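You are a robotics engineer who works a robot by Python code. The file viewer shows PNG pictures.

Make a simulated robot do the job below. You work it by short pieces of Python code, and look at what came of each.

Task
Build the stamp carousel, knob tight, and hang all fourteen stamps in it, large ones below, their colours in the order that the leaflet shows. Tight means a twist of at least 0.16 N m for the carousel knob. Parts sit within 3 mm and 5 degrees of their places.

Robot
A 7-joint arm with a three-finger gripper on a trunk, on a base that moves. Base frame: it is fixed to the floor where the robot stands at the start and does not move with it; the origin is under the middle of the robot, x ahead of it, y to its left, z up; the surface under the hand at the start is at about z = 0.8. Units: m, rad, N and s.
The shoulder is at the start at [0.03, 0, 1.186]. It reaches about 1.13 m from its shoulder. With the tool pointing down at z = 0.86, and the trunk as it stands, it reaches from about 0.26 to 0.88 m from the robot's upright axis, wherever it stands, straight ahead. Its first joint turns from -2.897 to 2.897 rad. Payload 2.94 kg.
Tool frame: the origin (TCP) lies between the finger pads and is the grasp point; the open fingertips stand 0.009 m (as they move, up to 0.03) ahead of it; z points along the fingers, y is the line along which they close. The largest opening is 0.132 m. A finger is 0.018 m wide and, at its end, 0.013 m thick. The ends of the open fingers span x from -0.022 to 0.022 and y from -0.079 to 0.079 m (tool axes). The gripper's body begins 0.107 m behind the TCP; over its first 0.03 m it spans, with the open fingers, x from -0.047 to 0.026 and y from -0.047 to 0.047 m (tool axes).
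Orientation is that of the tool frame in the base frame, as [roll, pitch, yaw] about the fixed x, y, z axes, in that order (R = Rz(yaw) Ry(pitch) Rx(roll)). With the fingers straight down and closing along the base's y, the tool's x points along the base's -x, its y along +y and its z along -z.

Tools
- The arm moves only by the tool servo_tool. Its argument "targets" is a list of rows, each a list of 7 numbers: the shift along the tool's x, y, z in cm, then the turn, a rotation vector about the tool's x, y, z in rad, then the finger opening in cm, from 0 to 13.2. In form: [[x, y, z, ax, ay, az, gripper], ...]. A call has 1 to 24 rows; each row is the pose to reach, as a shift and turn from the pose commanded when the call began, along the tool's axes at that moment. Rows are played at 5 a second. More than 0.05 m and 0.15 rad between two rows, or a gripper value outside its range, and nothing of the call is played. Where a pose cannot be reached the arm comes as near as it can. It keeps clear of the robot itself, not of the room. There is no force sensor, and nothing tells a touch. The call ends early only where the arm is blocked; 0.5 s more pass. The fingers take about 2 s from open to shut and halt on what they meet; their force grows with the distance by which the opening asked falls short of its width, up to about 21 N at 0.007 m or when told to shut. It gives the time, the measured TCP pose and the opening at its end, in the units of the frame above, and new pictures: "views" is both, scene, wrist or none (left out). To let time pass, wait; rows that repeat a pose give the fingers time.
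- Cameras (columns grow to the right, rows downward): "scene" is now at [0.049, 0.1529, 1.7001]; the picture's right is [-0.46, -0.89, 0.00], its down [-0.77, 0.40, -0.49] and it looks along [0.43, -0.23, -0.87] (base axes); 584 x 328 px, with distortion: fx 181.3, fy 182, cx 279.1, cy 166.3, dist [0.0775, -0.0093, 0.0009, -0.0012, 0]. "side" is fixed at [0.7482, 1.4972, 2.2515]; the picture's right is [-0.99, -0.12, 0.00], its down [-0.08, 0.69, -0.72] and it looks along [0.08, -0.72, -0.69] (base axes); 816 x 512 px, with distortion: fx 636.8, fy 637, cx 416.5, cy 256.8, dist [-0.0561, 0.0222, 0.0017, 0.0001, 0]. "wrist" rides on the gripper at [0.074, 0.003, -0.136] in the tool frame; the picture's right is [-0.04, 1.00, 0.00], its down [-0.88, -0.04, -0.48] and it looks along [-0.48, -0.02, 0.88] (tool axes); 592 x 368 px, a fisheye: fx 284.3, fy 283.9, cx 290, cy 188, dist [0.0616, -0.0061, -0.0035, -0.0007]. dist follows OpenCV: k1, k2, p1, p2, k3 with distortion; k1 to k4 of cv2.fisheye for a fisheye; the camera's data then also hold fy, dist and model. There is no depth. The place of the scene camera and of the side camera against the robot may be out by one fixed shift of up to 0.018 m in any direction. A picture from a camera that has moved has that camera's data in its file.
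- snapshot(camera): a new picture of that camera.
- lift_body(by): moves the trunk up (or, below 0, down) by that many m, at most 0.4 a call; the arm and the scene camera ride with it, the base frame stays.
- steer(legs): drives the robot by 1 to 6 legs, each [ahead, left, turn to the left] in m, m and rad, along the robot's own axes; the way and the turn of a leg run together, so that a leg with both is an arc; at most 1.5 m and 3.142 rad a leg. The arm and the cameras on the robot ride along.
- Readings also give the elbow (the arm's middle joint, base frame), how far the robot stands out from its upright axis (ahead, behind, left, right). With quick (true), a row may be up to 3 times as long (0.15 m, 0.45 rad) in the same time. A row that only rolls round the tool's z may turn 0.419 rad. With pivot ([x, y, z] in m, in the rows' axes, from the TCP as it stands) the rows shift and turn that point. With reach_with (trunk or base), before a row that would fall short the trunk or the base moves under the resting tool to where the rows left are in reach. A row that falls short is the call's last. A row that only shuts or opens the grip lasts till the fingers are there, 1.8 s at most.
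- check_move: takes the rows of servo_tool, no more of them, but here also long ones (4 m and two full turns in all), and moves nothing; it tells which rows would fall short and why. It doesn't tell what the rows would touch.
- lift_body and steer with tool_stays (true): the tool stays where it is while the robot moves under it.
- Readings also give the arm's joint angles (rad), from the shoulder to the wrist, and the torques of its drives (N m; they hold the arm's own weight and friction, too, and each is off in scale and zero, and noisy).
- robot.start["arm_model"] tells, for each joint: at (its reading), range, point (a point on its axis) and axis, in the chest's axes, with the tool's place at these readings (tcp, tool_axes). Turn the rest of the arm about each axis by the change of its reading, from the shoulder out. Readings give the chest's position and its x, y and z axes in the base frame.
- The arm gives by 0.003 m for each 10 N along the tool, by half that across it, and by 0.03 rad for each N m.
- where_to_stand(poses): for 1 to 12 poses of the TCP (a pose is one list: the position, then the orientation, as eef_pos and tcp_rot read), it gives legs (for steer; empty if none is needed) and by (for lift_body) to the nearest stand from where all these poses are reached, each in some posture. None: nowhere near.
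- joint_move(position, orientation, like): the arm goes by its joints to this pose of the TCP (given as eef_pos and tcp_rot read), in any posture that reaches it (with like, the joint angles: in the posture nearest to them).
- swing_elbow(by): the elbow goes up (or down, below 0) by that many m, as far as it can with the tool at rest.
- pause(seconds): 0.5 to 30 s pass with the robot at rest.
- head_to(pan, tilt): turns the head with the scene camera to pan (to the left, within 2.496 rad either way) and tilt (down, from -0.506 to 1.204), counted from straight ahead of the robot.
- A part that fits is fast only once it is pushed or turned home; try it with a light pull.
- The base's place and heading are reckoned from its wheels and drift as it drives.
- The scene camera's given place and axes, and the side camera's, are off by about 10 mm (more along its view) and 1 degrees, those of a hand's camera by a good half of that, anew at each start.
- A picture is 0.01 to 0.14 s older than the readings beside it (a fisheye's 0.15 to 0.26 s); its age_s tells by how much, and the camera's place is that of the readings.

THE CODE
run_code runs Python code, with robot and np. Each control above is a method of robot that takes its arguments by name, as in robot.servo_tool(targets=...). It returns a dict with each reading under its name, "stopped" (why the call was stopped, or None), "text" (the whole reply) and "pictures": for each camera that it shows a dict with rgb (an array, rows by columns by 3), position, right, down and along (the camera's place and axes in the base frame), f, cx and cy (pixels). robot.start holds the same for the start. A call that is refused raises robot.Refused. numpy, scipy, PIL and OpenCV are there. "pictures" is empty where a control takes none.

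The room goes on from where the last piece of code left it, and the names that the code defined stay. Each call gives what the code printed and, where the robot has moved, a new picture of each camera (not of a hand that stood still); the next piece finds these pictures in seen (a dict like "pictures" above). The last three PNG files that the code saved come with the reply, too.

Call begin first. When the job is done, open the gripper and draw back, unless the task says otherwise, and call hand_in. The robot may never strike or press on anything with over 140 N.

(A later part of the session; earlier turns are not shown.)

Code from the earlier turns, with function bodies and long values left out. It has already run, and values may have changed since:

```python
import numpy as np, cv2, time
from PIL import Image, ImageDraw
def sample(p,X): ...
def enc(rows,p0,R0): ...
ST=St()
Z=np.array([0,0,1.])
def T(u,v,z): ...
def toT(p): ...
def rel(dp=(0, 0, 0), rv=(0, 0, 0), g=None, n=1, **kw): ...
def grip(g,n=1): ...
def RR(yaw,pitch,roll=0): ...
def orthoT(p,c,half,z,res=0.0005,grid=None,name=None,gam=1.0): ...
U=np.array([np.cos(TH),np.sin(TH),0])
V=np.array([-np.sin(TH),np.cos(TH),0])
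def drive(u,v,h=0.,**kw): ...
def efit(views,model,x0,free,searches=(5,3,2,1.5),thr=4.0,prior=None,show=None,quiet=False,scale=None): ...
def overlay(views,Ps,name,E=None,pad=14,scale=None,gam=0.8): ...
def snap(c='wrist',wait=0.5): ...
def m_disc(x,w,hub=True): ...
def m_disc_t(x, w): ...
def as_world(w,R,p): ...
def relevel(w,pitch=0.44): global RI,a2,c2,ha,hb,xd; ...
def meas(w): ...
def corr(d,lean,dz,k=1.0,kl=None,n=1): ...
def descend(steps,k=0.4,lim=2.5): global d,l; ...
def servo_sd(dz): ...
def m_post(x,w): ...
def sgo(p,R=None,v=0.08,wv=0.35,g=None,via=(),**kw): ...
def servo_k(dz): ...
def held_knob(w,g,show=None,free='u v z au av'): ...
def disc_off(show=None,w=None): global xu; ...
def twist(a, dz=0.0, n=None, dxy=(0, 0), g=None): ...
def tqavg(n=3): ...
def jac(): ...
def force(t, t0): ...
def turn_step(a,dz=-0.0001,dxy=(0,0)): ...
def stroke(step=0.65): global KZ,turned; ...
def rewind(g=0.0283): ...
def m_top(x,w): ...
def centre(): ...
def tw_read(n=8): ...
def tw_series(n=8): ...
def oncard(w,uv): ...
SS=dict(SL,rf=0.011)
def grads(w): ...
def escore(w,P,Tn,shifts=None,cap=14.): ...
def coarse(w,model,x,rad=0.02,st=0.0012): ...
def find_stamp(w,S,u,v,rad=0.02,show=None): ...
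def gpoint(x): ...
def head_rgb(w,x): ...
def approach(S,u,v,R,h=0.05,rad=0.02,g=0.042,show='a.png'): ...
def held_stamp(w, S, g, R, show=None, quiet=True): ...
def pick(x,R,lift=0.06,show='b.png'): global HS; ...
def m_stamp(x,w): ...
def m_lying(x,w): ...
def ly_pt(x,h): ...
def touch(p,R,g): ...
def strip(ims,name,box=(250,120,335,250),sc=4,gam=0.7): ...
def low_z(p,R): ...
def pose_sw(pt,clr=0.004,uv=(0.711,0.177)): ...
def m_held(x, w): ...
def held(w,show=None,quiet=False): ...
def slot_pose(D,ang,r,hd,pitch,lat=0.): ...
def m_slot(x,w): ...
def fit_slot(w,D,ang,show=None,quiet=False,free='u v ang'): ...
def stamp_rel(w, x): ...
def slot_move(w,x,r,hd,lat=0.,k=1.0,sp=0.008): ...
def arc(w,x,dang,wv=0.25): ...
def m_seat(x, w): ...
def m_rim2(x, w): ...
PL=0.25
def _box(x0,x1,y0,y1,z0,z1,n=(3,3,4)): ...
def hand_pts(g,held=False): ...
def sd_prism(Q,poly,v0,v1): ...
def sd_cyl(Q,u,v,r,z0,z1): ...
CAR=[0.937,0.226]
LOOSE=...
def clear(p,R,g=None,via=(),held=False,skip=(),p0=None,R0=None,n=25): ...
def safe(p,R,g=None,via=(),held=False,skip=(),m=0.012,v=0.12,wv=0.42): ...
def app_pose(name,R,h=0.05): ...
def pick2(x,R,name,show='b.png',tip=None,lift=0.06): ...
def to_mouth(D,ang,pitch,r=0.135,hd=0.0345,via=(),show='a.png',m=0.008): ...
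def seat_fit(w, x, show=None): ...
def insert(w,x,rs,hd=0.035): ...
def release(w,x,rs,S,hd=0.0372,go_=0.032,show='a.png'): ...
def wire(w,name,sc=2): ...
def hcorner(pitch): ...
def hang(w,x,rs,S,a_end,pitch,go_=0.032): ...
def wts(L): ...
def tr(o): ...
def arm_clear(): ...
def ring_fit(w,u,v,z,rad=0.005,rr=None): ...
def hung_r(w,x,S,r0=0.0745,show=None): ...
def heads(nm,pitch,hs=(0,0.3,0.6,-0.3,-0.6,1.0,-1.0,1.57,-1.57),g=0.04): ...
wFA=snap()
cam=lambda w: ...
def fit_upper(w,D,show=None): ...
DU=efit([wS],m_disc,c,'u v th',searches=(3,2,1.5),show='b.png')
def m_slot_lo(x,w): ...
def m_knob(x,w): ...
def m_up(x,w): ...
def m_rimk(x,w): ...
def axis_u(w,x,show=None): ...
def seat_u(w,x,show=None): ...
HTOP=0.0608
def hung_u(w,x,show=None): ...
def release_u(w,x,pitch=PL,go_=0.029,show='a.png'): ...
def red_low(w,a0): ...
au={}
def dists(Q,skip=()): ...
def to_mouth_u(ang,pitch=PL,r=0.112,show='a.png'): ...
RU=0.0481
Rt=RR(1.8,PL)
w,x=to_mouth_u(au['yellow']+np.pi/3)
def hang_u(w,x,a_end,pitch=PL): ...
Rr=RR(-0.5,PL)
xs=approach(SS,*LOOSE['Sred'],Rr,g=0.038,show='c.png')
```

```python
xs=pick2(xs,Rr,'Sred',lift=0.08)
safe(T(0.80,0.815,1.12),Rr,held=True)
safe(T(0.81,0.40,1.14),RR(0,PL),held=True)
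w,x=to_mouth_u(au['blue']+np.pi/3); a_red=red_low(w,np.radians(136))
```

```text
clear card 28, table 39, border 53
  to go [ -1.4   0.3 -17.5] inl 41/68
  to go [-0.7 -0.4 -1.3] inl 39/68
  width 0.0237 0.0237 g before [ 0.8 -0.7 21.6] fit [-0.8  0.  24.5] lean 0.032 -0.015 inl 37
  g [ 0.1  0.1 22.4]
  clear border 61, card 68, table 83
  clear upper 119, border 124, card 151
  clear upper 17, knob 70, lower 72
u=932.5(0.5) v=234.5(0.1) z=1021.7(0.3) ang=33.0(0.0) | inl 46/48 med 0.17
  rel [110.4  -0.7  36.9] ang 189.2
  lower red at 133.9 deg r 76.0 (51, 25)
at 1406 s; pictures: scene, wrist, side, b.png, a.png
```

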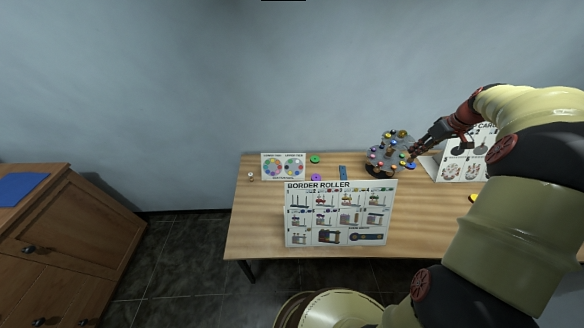

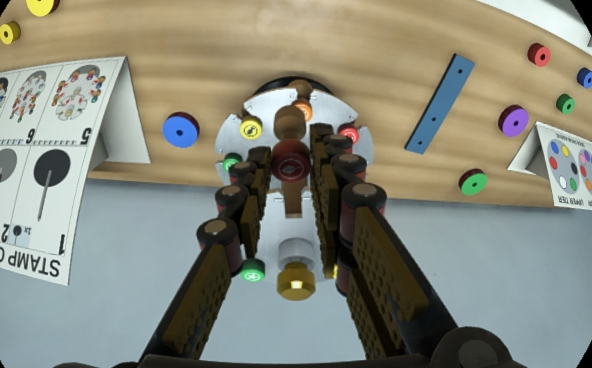

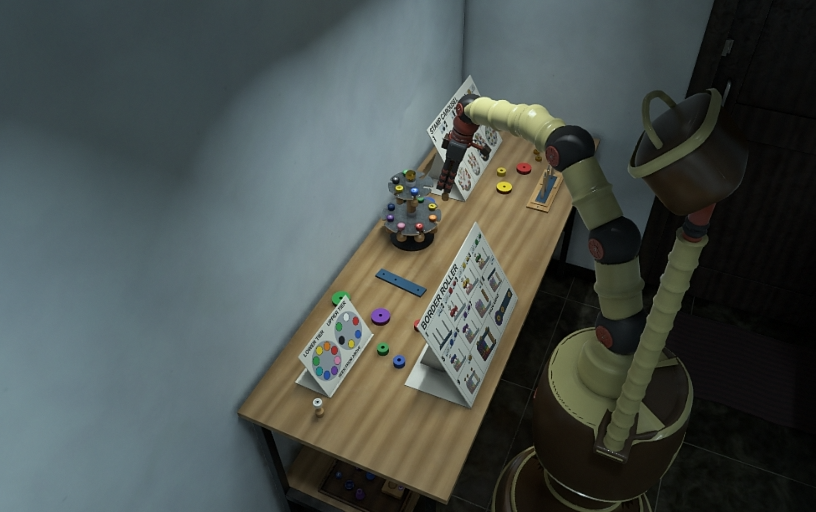

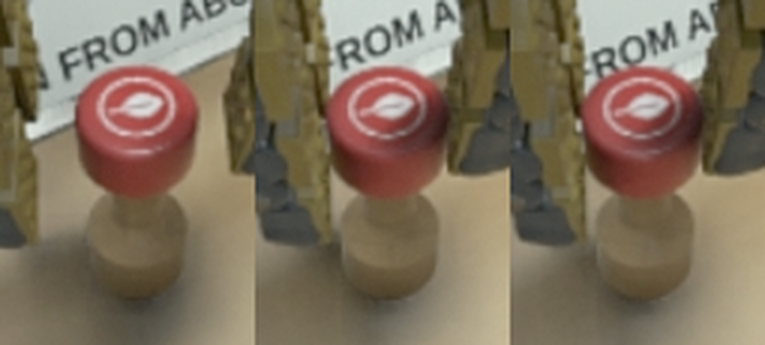

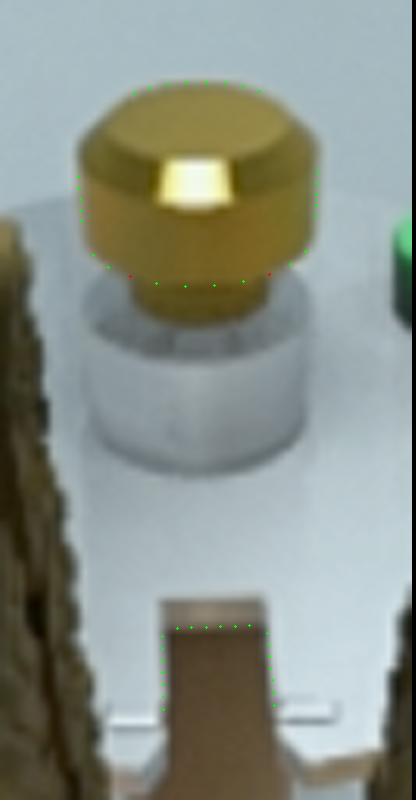

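```python
au['red']=hang_u(w,x,np.radians(135.5))
wq=snap(); red_low(wq,np.radians(136))
R0=RR(0,PL)
safe(T(0.82,0.50,1.14),R0,via=[T(0.85,0.34,1.14)],m=0.008)
heads('Swhite',PL,(0,-0.3,-0.6,0.3),g=0.038)
Rw=RR(-0.3,PL)
safe(T(0.84,0.965,1.04),Rw,via=[T(0.83,0.85,1.11)],g=0.038)
safe(app_pose('Swhite',Rw,0.05),Rw); arm_clear()
xs=approach(SS,*LOOSE['Swhite'],Rw,g=0.038,show='c.png')
```

```text
corner h 41.2
  mouth [93.9  0.4 36.7] inl 45 ang 189.0
  seat [52.6 -0.6 34.1] inl 44/56 disc 933.1 234.9 1020.4 w 0.0237
  seat [53.4  0.1 35.4] inl 39/56 disc 932.5 234.3 1021.3 w 0.0237
  seat [46.3  1.1 39.5] inl 33/56 disc 933.1 235.9 1022.1 w 0.0237
  seat [46.1  1.1 39.7] inl 34/56 disc 932.8 236.1 1022.4 w 0.0237
  seat [47.7  0.9 38.4] inl 32/56 disc 930.9 237.1 1022.8 w 0.0237
  hung r 49.4 ang 135.5  disc 930.9 236.9 1022.7 inl 33/56 score 69
  hung r 50.7 ang 135.4  disc 933.4 233.7 1021.2 inl 44/56 score 82
  lower red at 135.1 deg r 76.3 (80, 55)
  clear knob 50, upper 52, border 144
Swhite 0 [('card', 21), ('border', 149), ('wall', 187)]
Swhite -0.3 [('card', 25), ('border', 178), ('wall', 178)]
Swhite -0.6 [('card', 33), ('wall', 172), ('border', 193)]
Swhite 0.3 [('card', 23), ('border', 108), ('wall', 189)]
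  clear card 112, Swhite 145, border 147
  clear Swhite 31, card 48, table 89
  forearm clear border 164 elbow [0.461 0.775 1.374]
stamp at 848.4 962.0 inl 51/68 foot r 11.3 rgb [128. 129. 114.]
at 1433 s; pictures: scene, wrist, side, b.png, a.png, c.png
```

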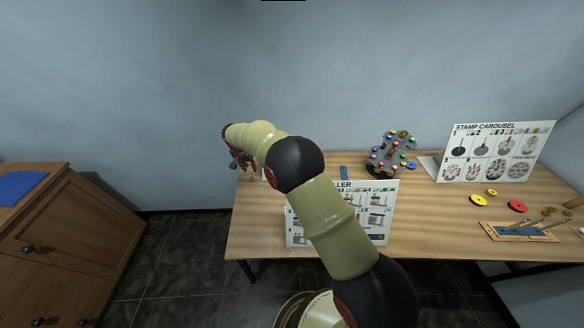

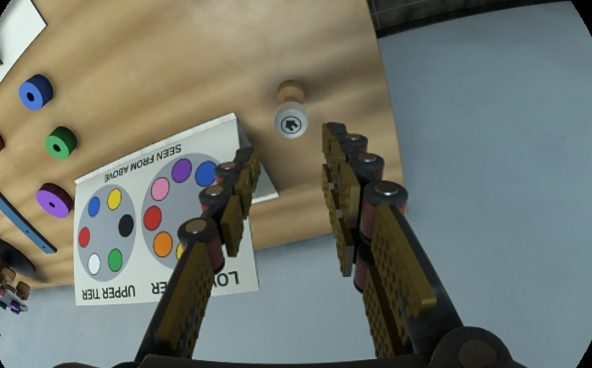

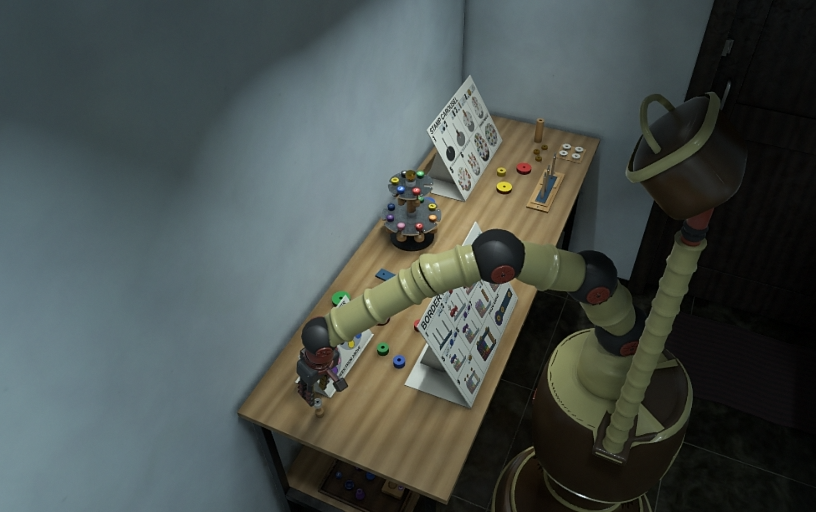

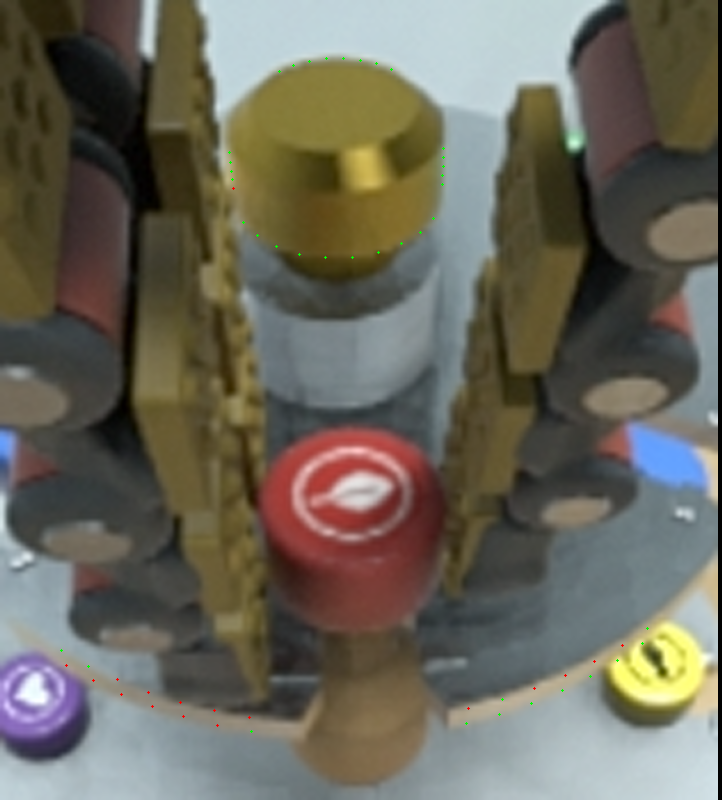

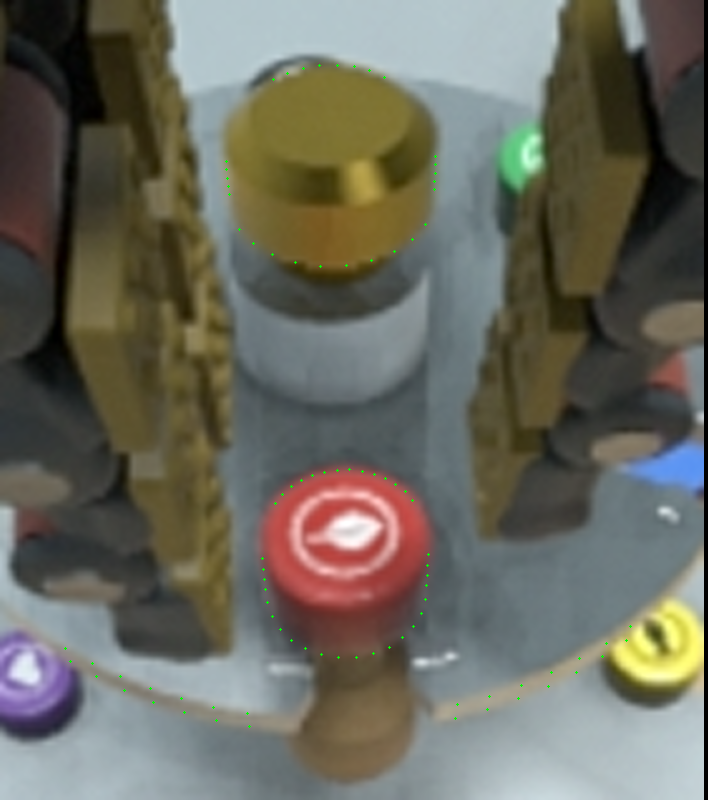

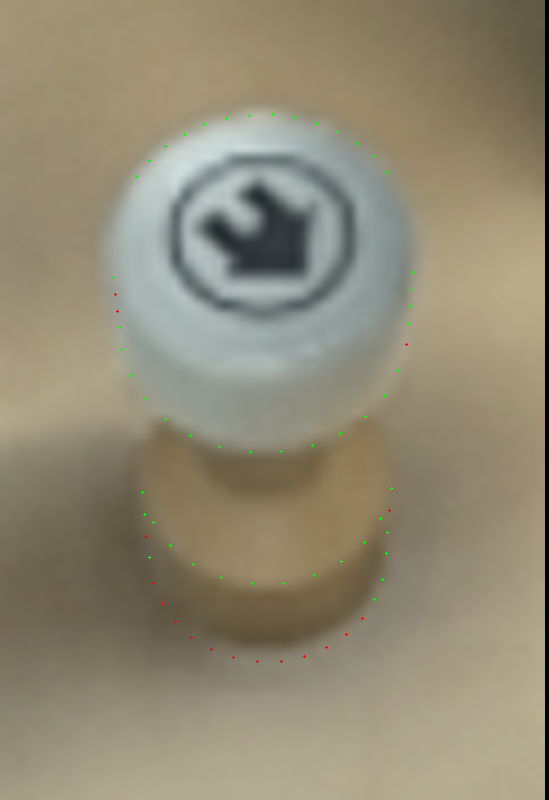

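```python
def axis_u(w,x,show=None):
    best=None
    for z0 in (1.0207,1.0195,1.022):
        xb=efit([w],m_knob,dict(x,z=z0),'u v',searches=(5,3,2,1.5),quiet=True)
        if xb['_n']<14: xb=efit([w],m_knob,coarse(w,m_knob,dict(x,z=z0),0.006,0.001)[0],'u v',searches=(2,1.5),quiet=True)
        k=efit([w],m_rimk,xb,'u v z',searches=(1.5,1.5),prior={'z':0.002},quiet=True)
        if best is None or k['_n']>best['_n']: best=k
    if show: efit([w],m_rimk,best,'u v',searches=(1.5,),quiet=True,show=show)
    return best
xs=pick2(xs,Rw,'Swhite',lift=0.07)
safe(T(0.83,0.96,1.10),Rw,held=True)
safe(T(0.81,0.40,1.14),RR(0,PL),held=True,via=[T(0.82,0.8,1.13)])
w,x=to_mouth_u(au['red']+np.pi/3+0.01)
```

```text
clear card 25, table 39, wall 177
  to go [ -0.4  -0.7 -17.2] inl 46/68
  to go [ 0.5 -0.3 -1. ] inl 44/68
  width 0.0233 0.0233 g before [-0.3 -0.1 21.6] fit [-0.4  0.2 21.7] lean -0.015 0.001 inl 33
  g [-0.2  0.2 21.3]
  clear card 47, table 75, border 179
  clear upper 118, card 122, border 131
  clear upper 16, knob 69, lower 72
u=932.3(0.5) v=235.2(0.2) z=1021.7(0.3) ang=34.4(0.0) | inl 46/48 med 0.14
  rel [109.9  -0.4  38.6] ang 197.0
at 1453 s; pictures: scene, wrist, side, b.png, a.png
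```

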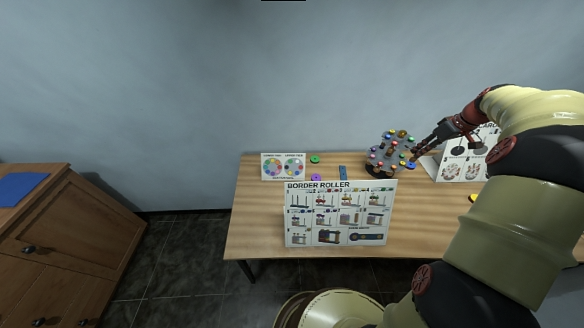

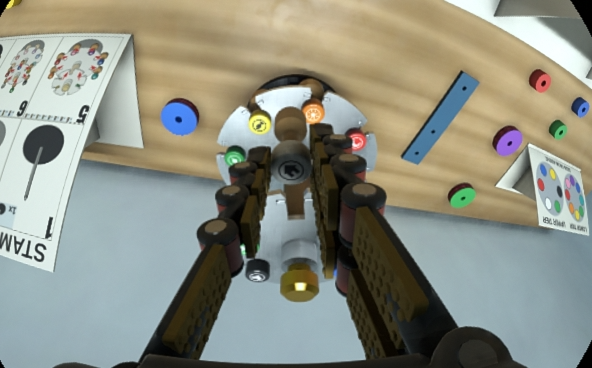

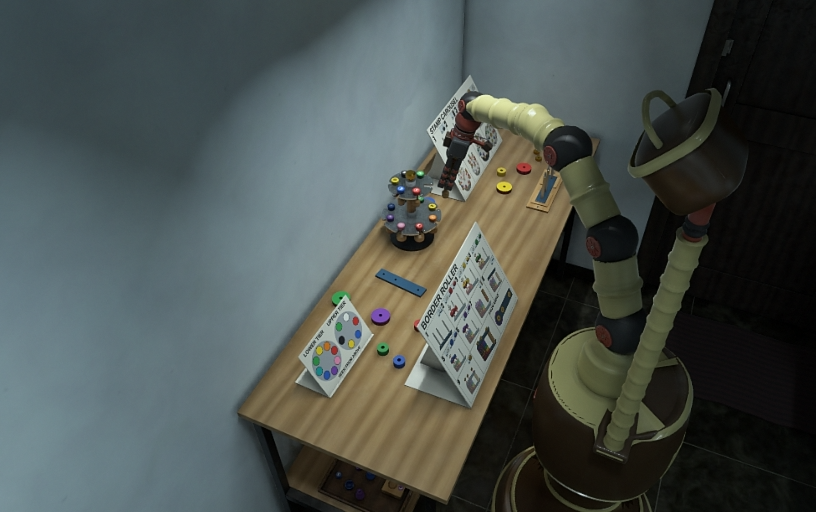

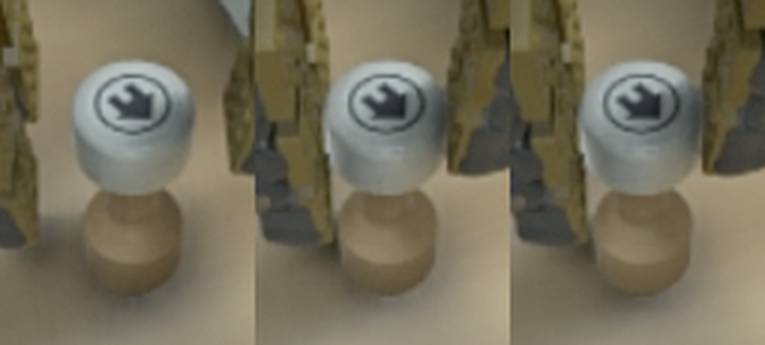

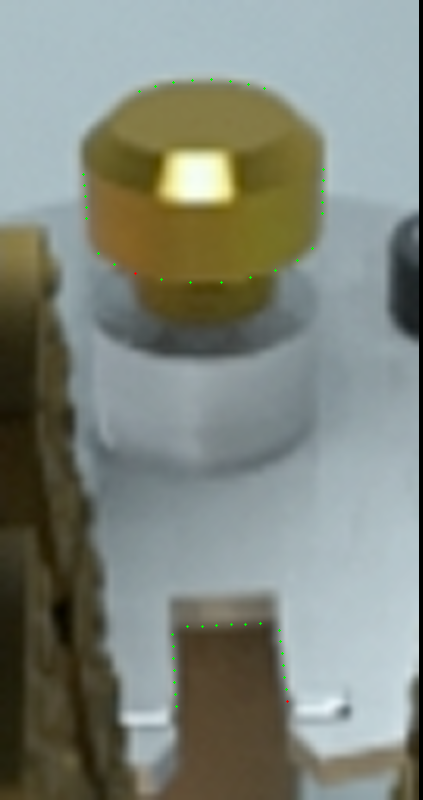

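```python
au['white']=hang_u(w,x,None)
safe(T(0.85,0.24,1.16),RR(0,0.1),g=0.11,m=0.008)
TOP=[]
for (u,v,z,hd_,pt) in ((0.90,0.235,1.14,0,0.0),(0.92,0.26,1.16,-0.5,-0.05)):
    if 'every row' in robot.check_move(targets=enc([(T(u,v,z),RR(hd_,pt),0.11)],ST.cp,ST.cR))['text']:
        safe(T(u,v,z),RR(hd_,pt)); TOP.append(snap()); print(cam(TOP[-1]))
for i,k in enumerate(TOP): orthoT(k,CAR,0.085,1.0207+0.0145,res=0.0002,name='bc'[i]+'.png')
```

```text
corner h 40.0
  mouth [94.5 -0.5 32.7] inl 45 ang 196.9
  seat [52.9 -0.2 35.8] inl 35/56 disc 933.4 234.1 1019.6 w 0.0233
  seat [49.6  0.1 37. ] inl 42/56 disc 934.9 235.6 1019.9 w 0.0233
  seat [48.4  0.6 37. ] inl 42/56 disc 933.8 234.5 1020.2 w 0.0233
  hung r 49.0 ang 195.8  disc 933.6 234.6 1020.3 inl 50/56 score 35
  hung r 48.9 ang 195.9  disc 932.5 236.1 1020.6 inl 53/56 score 34
  clear upper 51, knob 60, lower 167
  clear knob 56, upper 73, wall 115
[0.8349 0.2387 1.2687]
at 1469 s; pictures: scene, wrist, side, a.png, b.png
```

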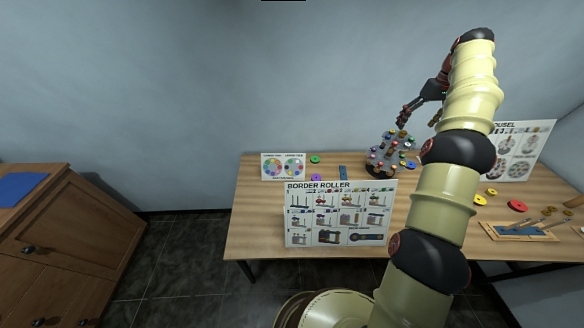

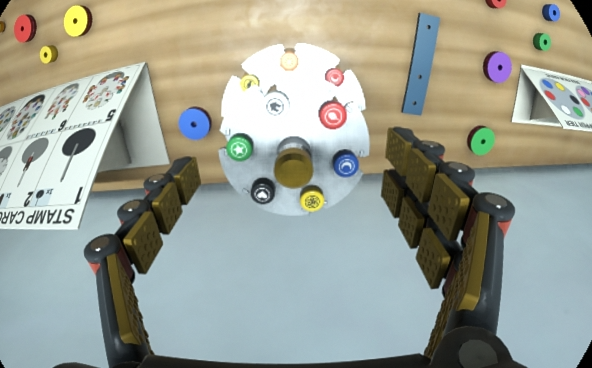

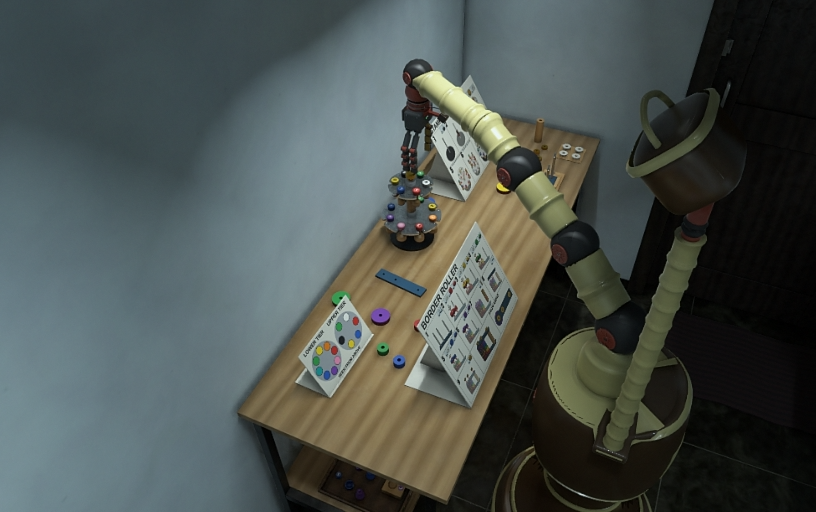

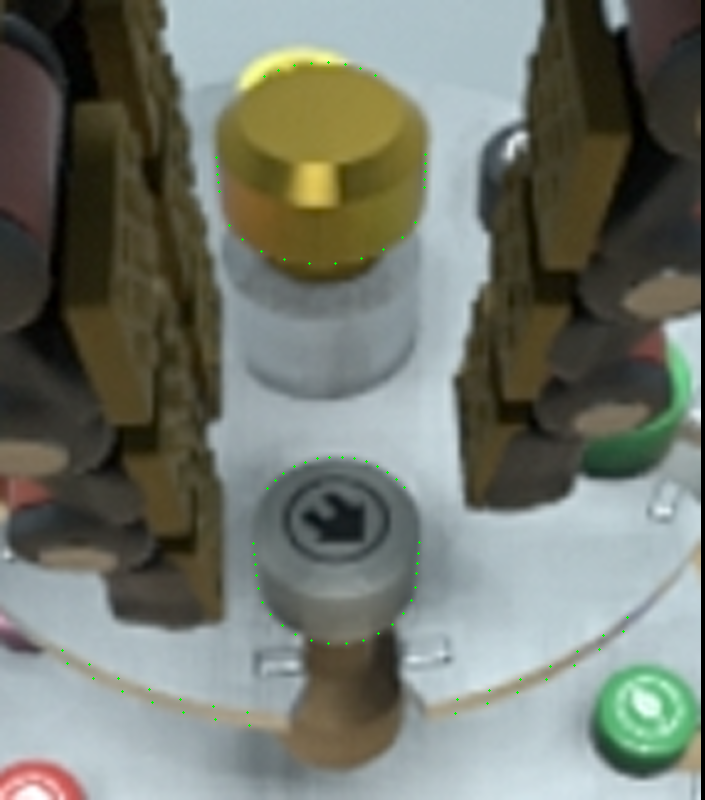

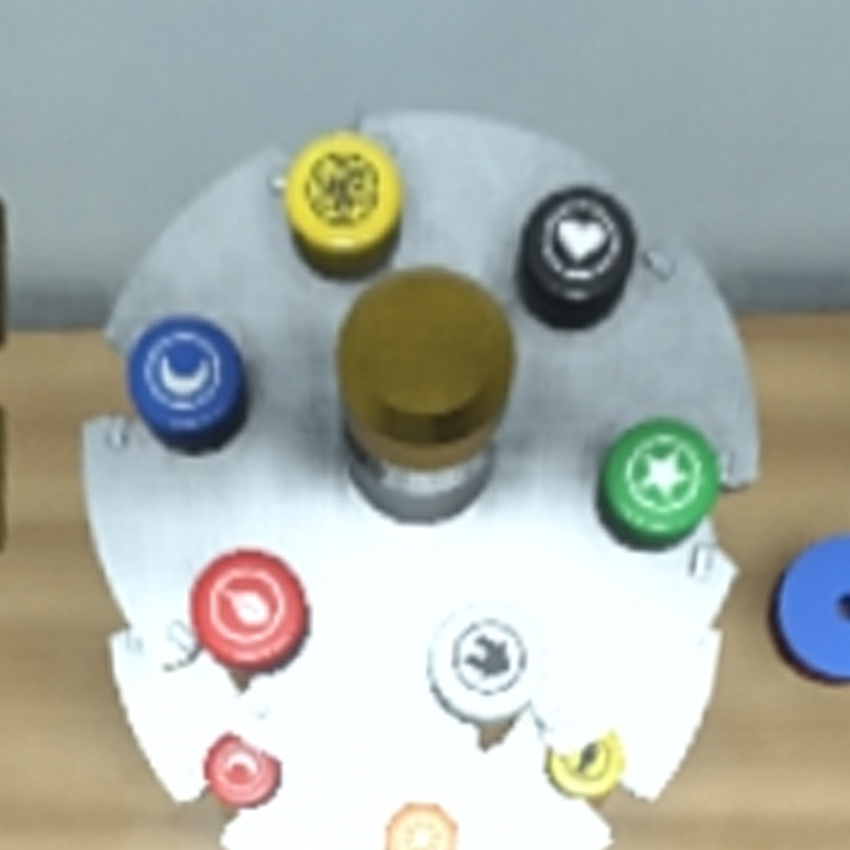

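```python
k=TOP[0]
xd=efit([k],m_disc,dict(DU,th=(np.radians(196.5)%(np.pi/3))/100,hub=0),'u v z th',searches=(3,2,1.5),prior={'z':0.002})
a0=(xd['th']*100)%(np.pi/3)+2*np.pi/3; print('slot of red',np.degrees(a0))
def upper_survey(k,xd,a0):
    out={}
    for i,nm in enumerate(('red','white','green','black','yellow','blue')):
        t=a0+i*np.pi/3; er=np.array([np.cos(t),np.sin(t)]); c0=np.array([xd['u'],xd['v']])
        c,rr,sc=ring_fit(k,*(c0+0.0485*er),xd['z']-0.0463+HTOP,rr=0.007); d=c-c0
        out[nm]=(d@er,d@[-er[1],er[0]]); print(nm,'r %.1f lat %.1f score %.0f'%(out[nm][0]*1e3,out[nm][1]*1e3,sc))
    return out
upper_survey(k,xd,a0)
o=T(0.853,-0.4213,0.8025); e1=T(0.8407,0.0012,0.8005)-T(0.8515,-0.4213,0.8005); e1/=np.linalg.norm(e1); e2=T(0.999,-0.419,1.066)-o; e2-=e1*(e2@e1); e2/=np.linalg.norm(e2)
res=0.00012; aa=np.arange(0.12,0,-res); bb=np.arange(0.125,0.005,-res); Bb,Aa=np.meshgrid(bb,aa,indexing='ij')
FA=sample(wFA,o+Aa[...,None]*e1+Bb[...,None]*e2); Image.fromarray(FA).save('a.png')
```

```text
u=934.2(0.2) v=234.8(0.1) z=1019.2(0.3) th=3.1(0.0) | inl 75/126 med 0.25
slot of red 137.57973581680145
red r 50.8 lat -1.2 score 66
white r 49.2 lat -1.3 score 55
green r 49.8 lat 0.4 score 55
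black r 48.7 lat 1.1 score 70
yellow r 49.7 lat 1.0 score 33
blue r 49.1 lat 0.1 score 56
at 1469 s; pictures: a.png
```

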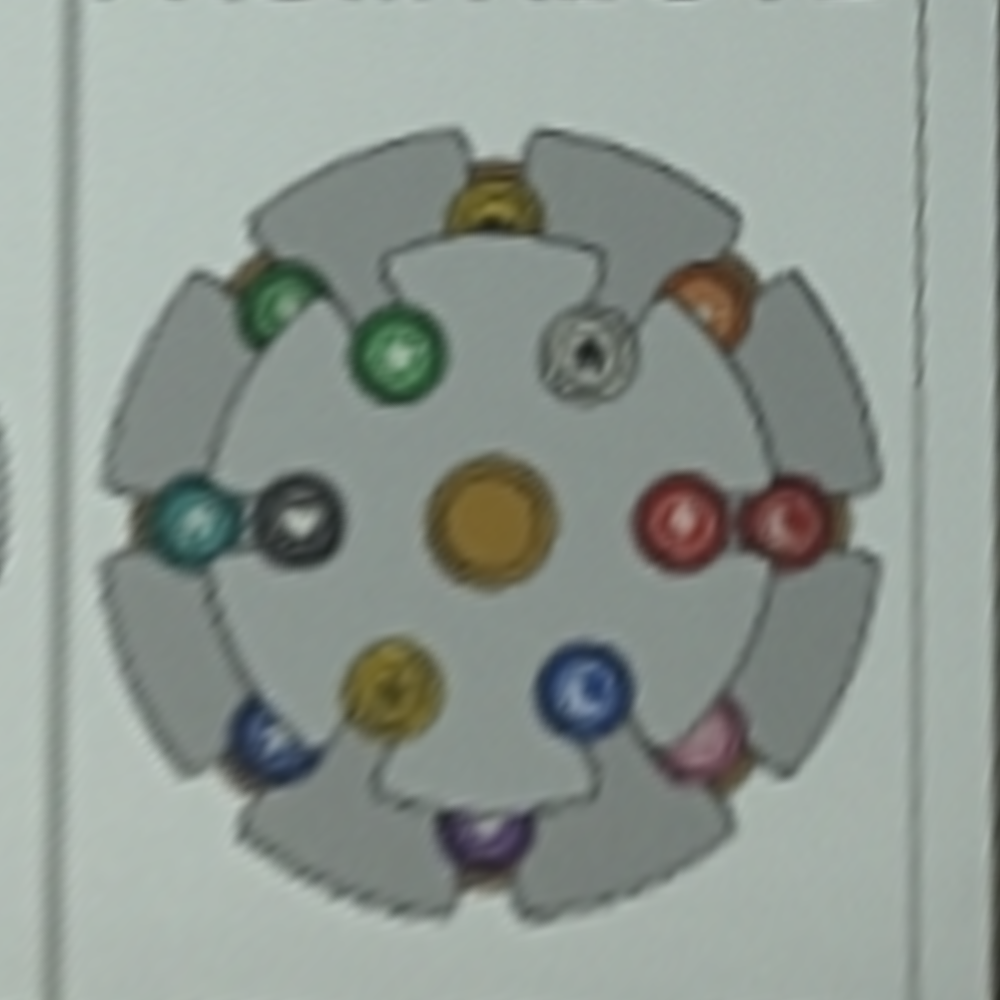

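```python
RU0=0.048
def look_u(x,show=None):
    w=snap(); xd=axis_u(w,x,show); t=xd['ang']*100; er=np.array([np.cos(t),np.sin(t)]); et=np.array([-er[1],er[0]]); c0=np.array([xd['u'],xd['v']])
    c,rr,sc=ring_fit(w,*(c0+0.049*er),xd['z']-0.0463+HTOP,rr=0.007)
    tip=toT(w['cp']+w['cR']@np.array([0,0,0.025]))
    o=dict(r=(c-c0)@er,lat=(c-c0)@et,dr=(c-tip[:2])@er,dl=(c-tip[:2])@et,h=tip[2]-0.005-xd['z'])
    print('  ',' '.join('%s %.1f'%(k,v*1e3) for k,v in o.items()),'inl',xd['_n'],'sc %.0f'%sc,'z %.1f'%(xd['z']*1e3),'w',ST.w)
    return w,xd,o
def over_u(ang,r):
    R=RR(ang-np.pi,0); er=U*np.cos(ang)+V*np.sin(ang); p=T(CAR[0],CAR[1],1.0207+0.026+0.03)+er*r
    safe(p+Z*0.04,R,g=0.030,m=0.004); safe(p,R,m=0.004,v=0.05)
    return dict(DU,u=CAR[0],v=CAR[1],z=1.0207,ang=ang/100)
CAR[:]=[0.9333,0.2345]
x=over_u(np.radians(137.3),0.0505)
w,x,o=look_u(x,'a.png')
```

```text
clear knob 46, upper 50, wall 103
  clear upper 10, knob 12, wall 116
   r 50.6 lat -1.5 dr 0.4 dl 0.5 h 26.3 inl 37 sc 64 z 1019.0 w 0.0299
at 1473 s; pictures: scene, wrist, side, a.png
```

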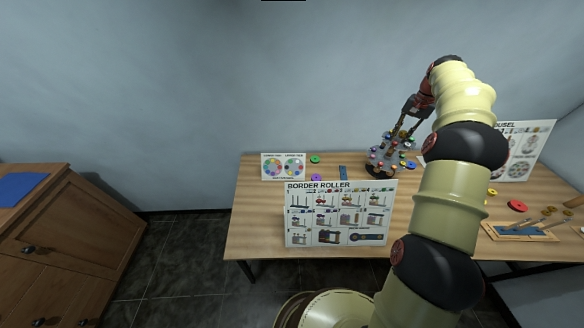

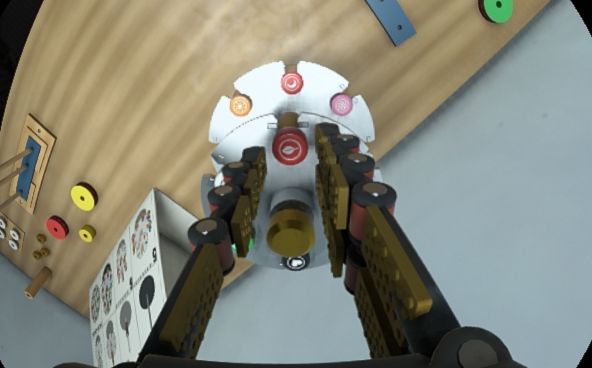

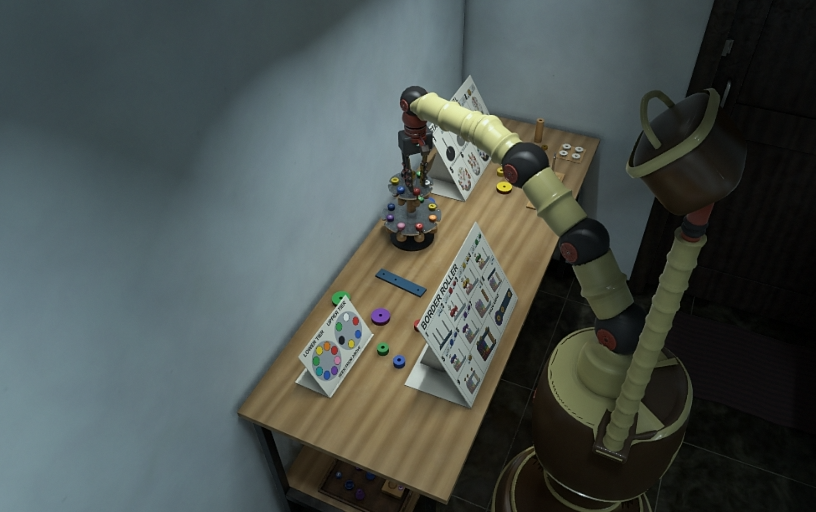

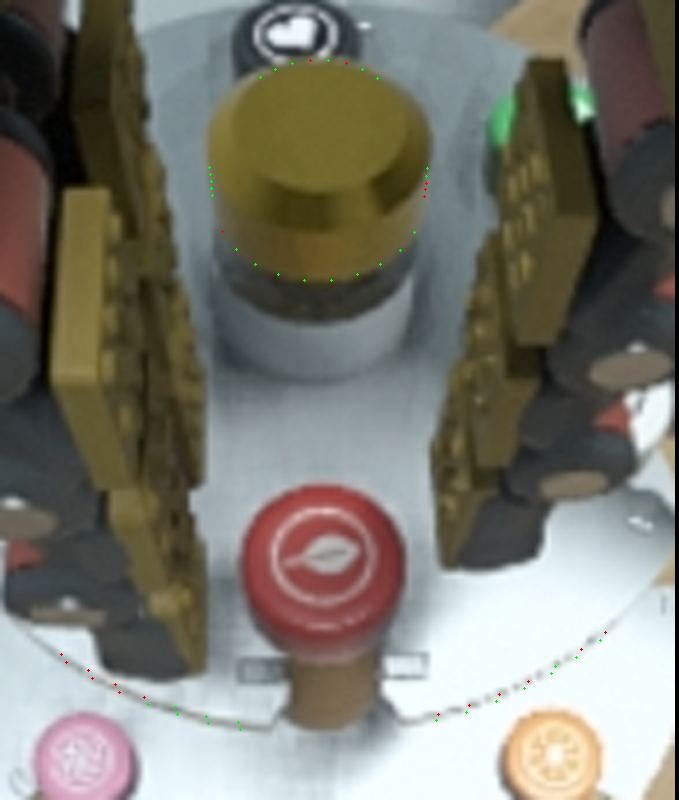

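```python
def ert(x):
    t=x['ang']*100; er=U*np.cos(t)+V*np.sin(t); return er,np.cross(Z,er)
def take_u(x,o):
    er,et=ert(x)
    rel(er*o['dr']+et*o['dl']-Z*(o['h']-0.018),n=2); w,x,o=look_u(x)
    rel(0.6*(er*o['dr']+et*o['dl'])-Z*(o['h']-0.0062),n=4); w,x,o=look_u(x)
    if abs(o['dl'])>0.0022 or not 0.003<o['h']<0.008: raise RuntimeError('not centred')
    grip(0.021,2); w,x,o=look_u(x)
    return w,x,o
def trim_u(x,o,lat=False):
    er,et=ert(x)
    for it in range(5):
        if abs(o['r']-RU0)<0.0006: break
        rel(0.6*(er*(RU0-o['r'])-et*o['lat']*lat),n=2); w,x,o=look_u(x)
    return x,o
def letgo_u(x):
    grip(0.029,2); w,x,o=look_u(x); rel(Z*0.022,n=5); return look_u(x,'a.png')
w,x,o=take_u(x,o); x,o=trim_u(x,o,True); w,x,o=letgo_u(x)
```

```text
r 50.7 lat -1.6 dr -0.4 dl 0.4 h 18.5 inl 37 sc 60 z 1019.8 w 0.0299
   r 50.9 lat -1.5 dr -1.5 dl -0.7 h 6.0 inl 40 sc 83 z 1020.1 w 0.0299
   r 51.1 lat -1.1 dr -1.1 dl -0.4 h 5.9 inl 36 sc 63 z 1020.3 w 0.0231
   r 48.7 lat -1.1 dr -1.3 dl -0.4 h 6.4 inl 40 sc 72 z 1019.8 w 0.0231
   r 48.2 lat 0.2 dr -1.2 dl -0.4 h 6.2 inl 34 sc 70 z 1020.7 w 0.0231
   r 48.4 lat 0.7 dr -1.0 dl -0.5 h 5.8 inl 36 sc 74 z 1021.0 w 0.0287
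   r 48.2 lat 0.7 dr -0.5 dl 0.5 h 29.2 inl 45 sc 68 z 1019.4 w 0.0287
at 1483 s; pictures: scene, wrist, side, a.png
```

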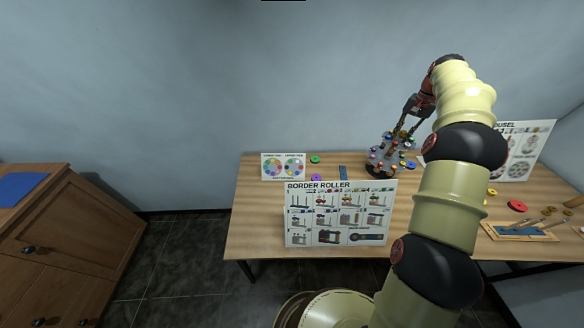

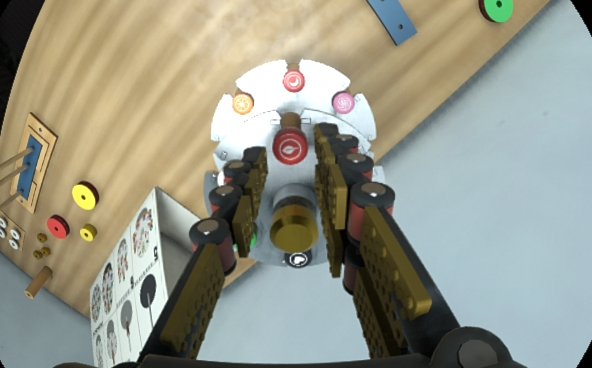

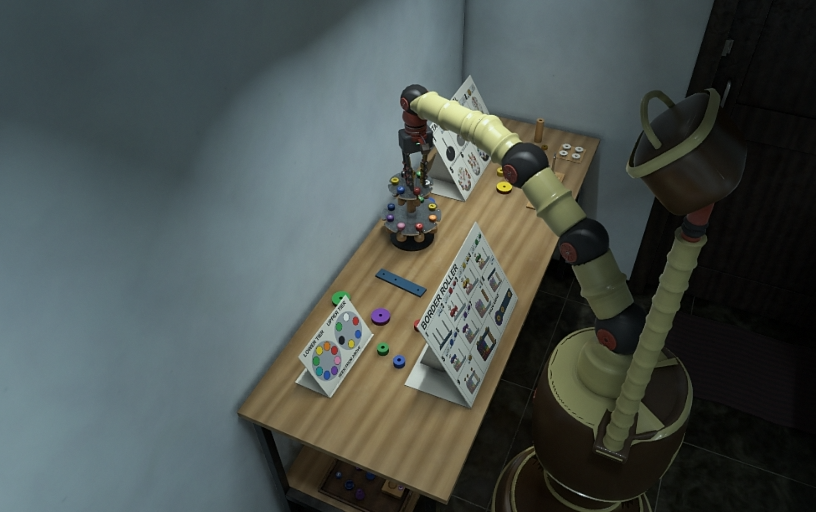

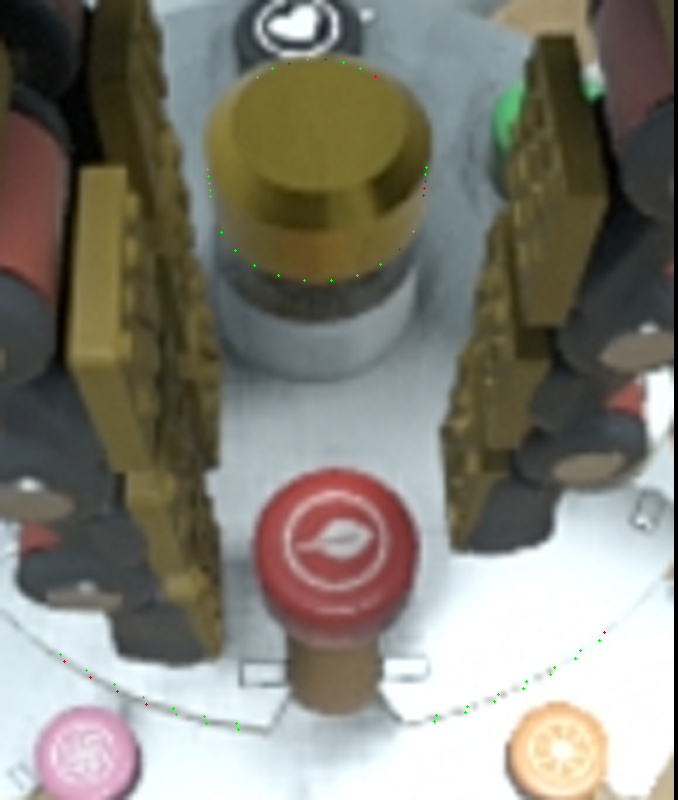

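```python
safe(T(0.80,0.45,1.18),RR(0,0.1),g=0.11,via=[ST.p+Z*0.06],m=0.003) if False else None
rel(Z*0.05,n=3)
safe(T(0.80,0.45,1.18),RR(0,0.1),g=0.10)
drive(0.16,0.24,0.0)
safe(T(0.88,0.235,1.15),RR(0,0.0)); k=snap(); TOP=[k]
c=coarse(k,m_disc,dict(DU,u=CAR[0],v=CAR[1],th=(np.radians(137.5)%(np.pi/3))/100,hub=0),0.02)[0]
xd=efit([k],m_disc,c,'u v z th',searches=(3,2,1.5),prior={'z':0.002},show='a.png'); a0=(xd['th']*100)%(np.pi/3)+2*np.pi/3; print(np.degrees(a0))
CAR[:]=[xd['u'],xd['v']]; upper_survey(k,xd,a0);
```

```text
clear knob 47, upper 60, wall 106
base [ 0.1547  0.2413 -0.0065] tcp [0.792  0.0941 1.1795]
  clear knob 65, upper 83, wall 135
u=933.4(0.2) v=238.4(0.1) z=1019.8(0.3) th=2.9(0.0) | inl 58/126 med 0.39
136.85157408351904
red r 48.2 lat 1.4 score 63
white r 48.9 lat -0.7 score 46
green r 49.6 lat 1.4 score 61
black r 48.9 lat 2.3 score 67
yellow r 50.1 lat 1.8 score 33
blue r 49.2 lat 0.8 score 56
at 1493 s; pictures: scene, wrist, side, a.png
```

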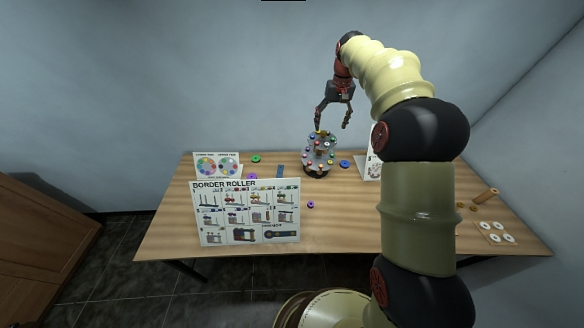

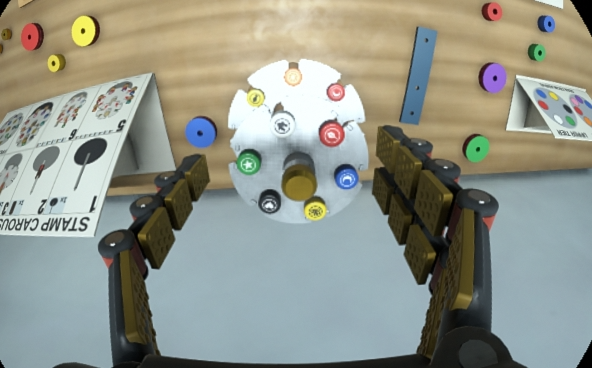

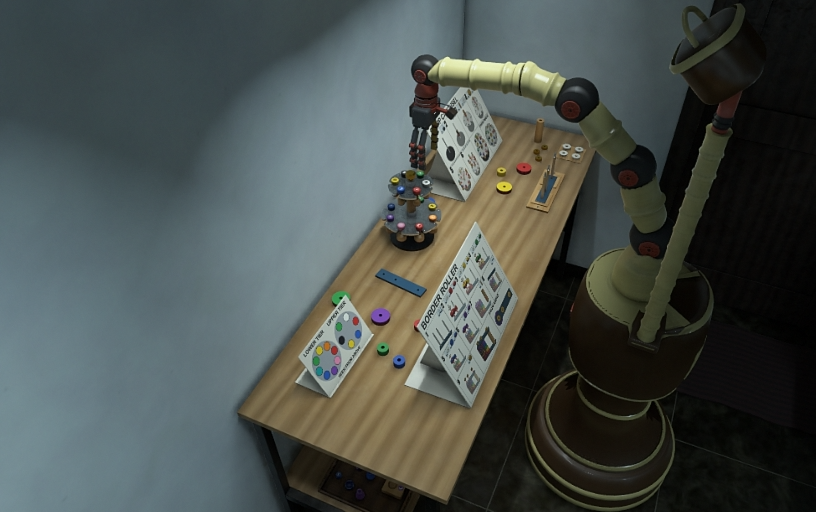

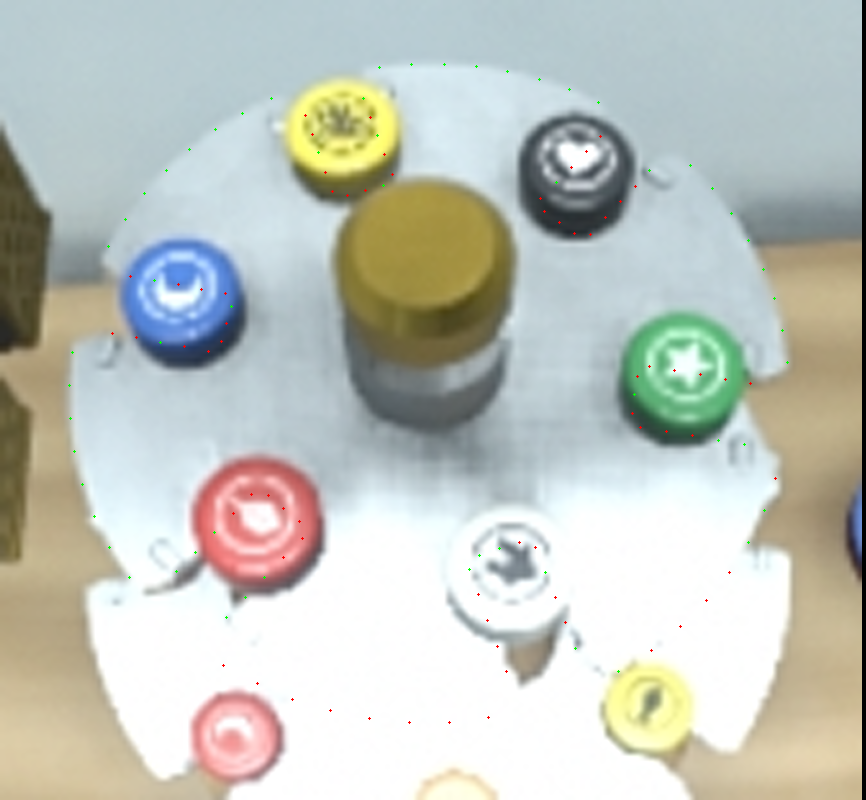

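```python
M2=np.eye(2); t2=np.array(CAR)-[0.937,0.2232]
safe(T(0.90,0.20,1.16),RR(np.radians(77),0),g=0.03)
x=over_u(np.radians(257.8),0.0498)
w,x,o=look_u(x,'a.png'); arm_clear()
```

```text
clear knob 65, upper 87, wall 98
  clear knob 22, upper 50, wall 94
  clear upper 10, knob 11, wall 93
   r 49.2 lat 0.6 dr -0.0 dl 1.2 h 26.7 inl 36 sc 71 z 1020.2 w 0.0303
  forearm clear wall 92 elbow [0.5   0.218 1.391]
at 1501 s; pictures: scene, wrist, side, a.png
```

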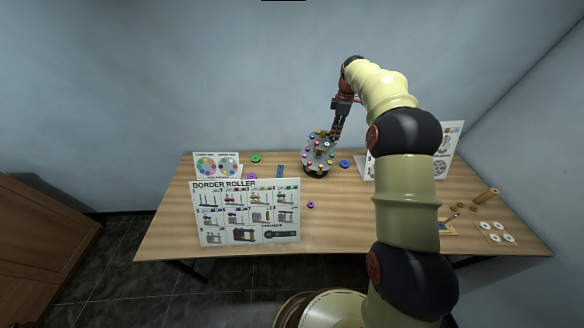

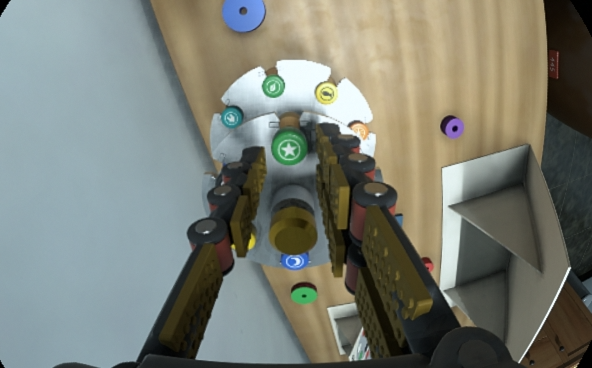

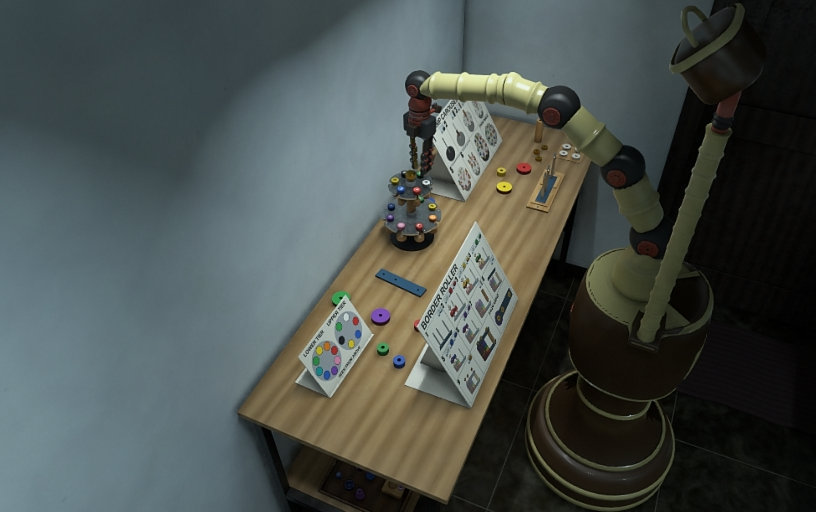

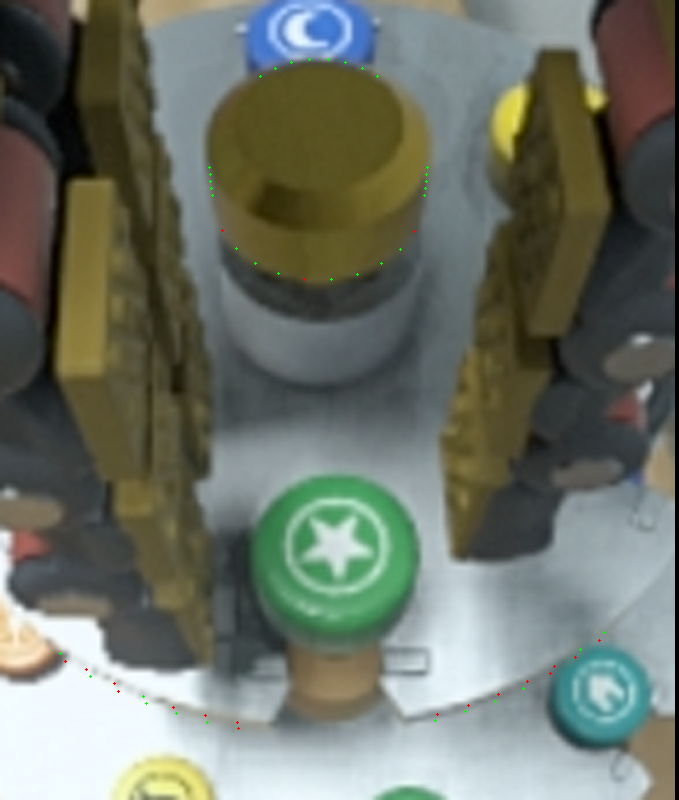

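```python
w,x,o=take_u(x,o); x,o=trim_u(x,o,False); w,x,o=letgo_u(x)
rel(Z*0.04,n=3)
LV=[]
safe(T(0.93,0.11,1.12),RR(np.pi/2,0.1),g=0.11); LV.append(snap())
safe(T(0.90,0.085,1.04),RR(np.pi/2,0.25)); LV.append(snap()); arm_clear()
for i,k in enumerate(LV): orthoT(k,CAR,0.115,0.897+0.0145,res=0.00028,name='bc'[i]+'.png')
```

```text
r 49.7 lat 0.8 dr -1.0 dl -0.9 h 18.6 inl 37 sc 73 z 1020.4 w 0.0303
   r 48.8 lat 0.7 dr 0.8 dl 0.4 h 4.9 inl 34 sc 78 z 1020.7 w 0.0303
   r 48.2 lat 0.5 dr 0.1 dl -0.4 h 4.8 inl 31 sc 75 z 1020.8 w 0.0234
   r 48.5 lat 0.2 dr 0.8 dl -0.6 h 4.6 inl 38 sc 82 z 1021.0 w 0.0288
   r 48.5 lat 0.2 dr 0.0 dl -0.9 h 27.4 inl 40 sc 67 z 1020.0 w 0.0288
  clear knob 46, upper 53, wall 63
  clear upper 58, leaflet 66, wall 66
  forearm clear wall 110 elbow [0.504 0.138 1.374]
at 1514 s; pictures: scene, wrist, side, a.png, b.png, c.png
```

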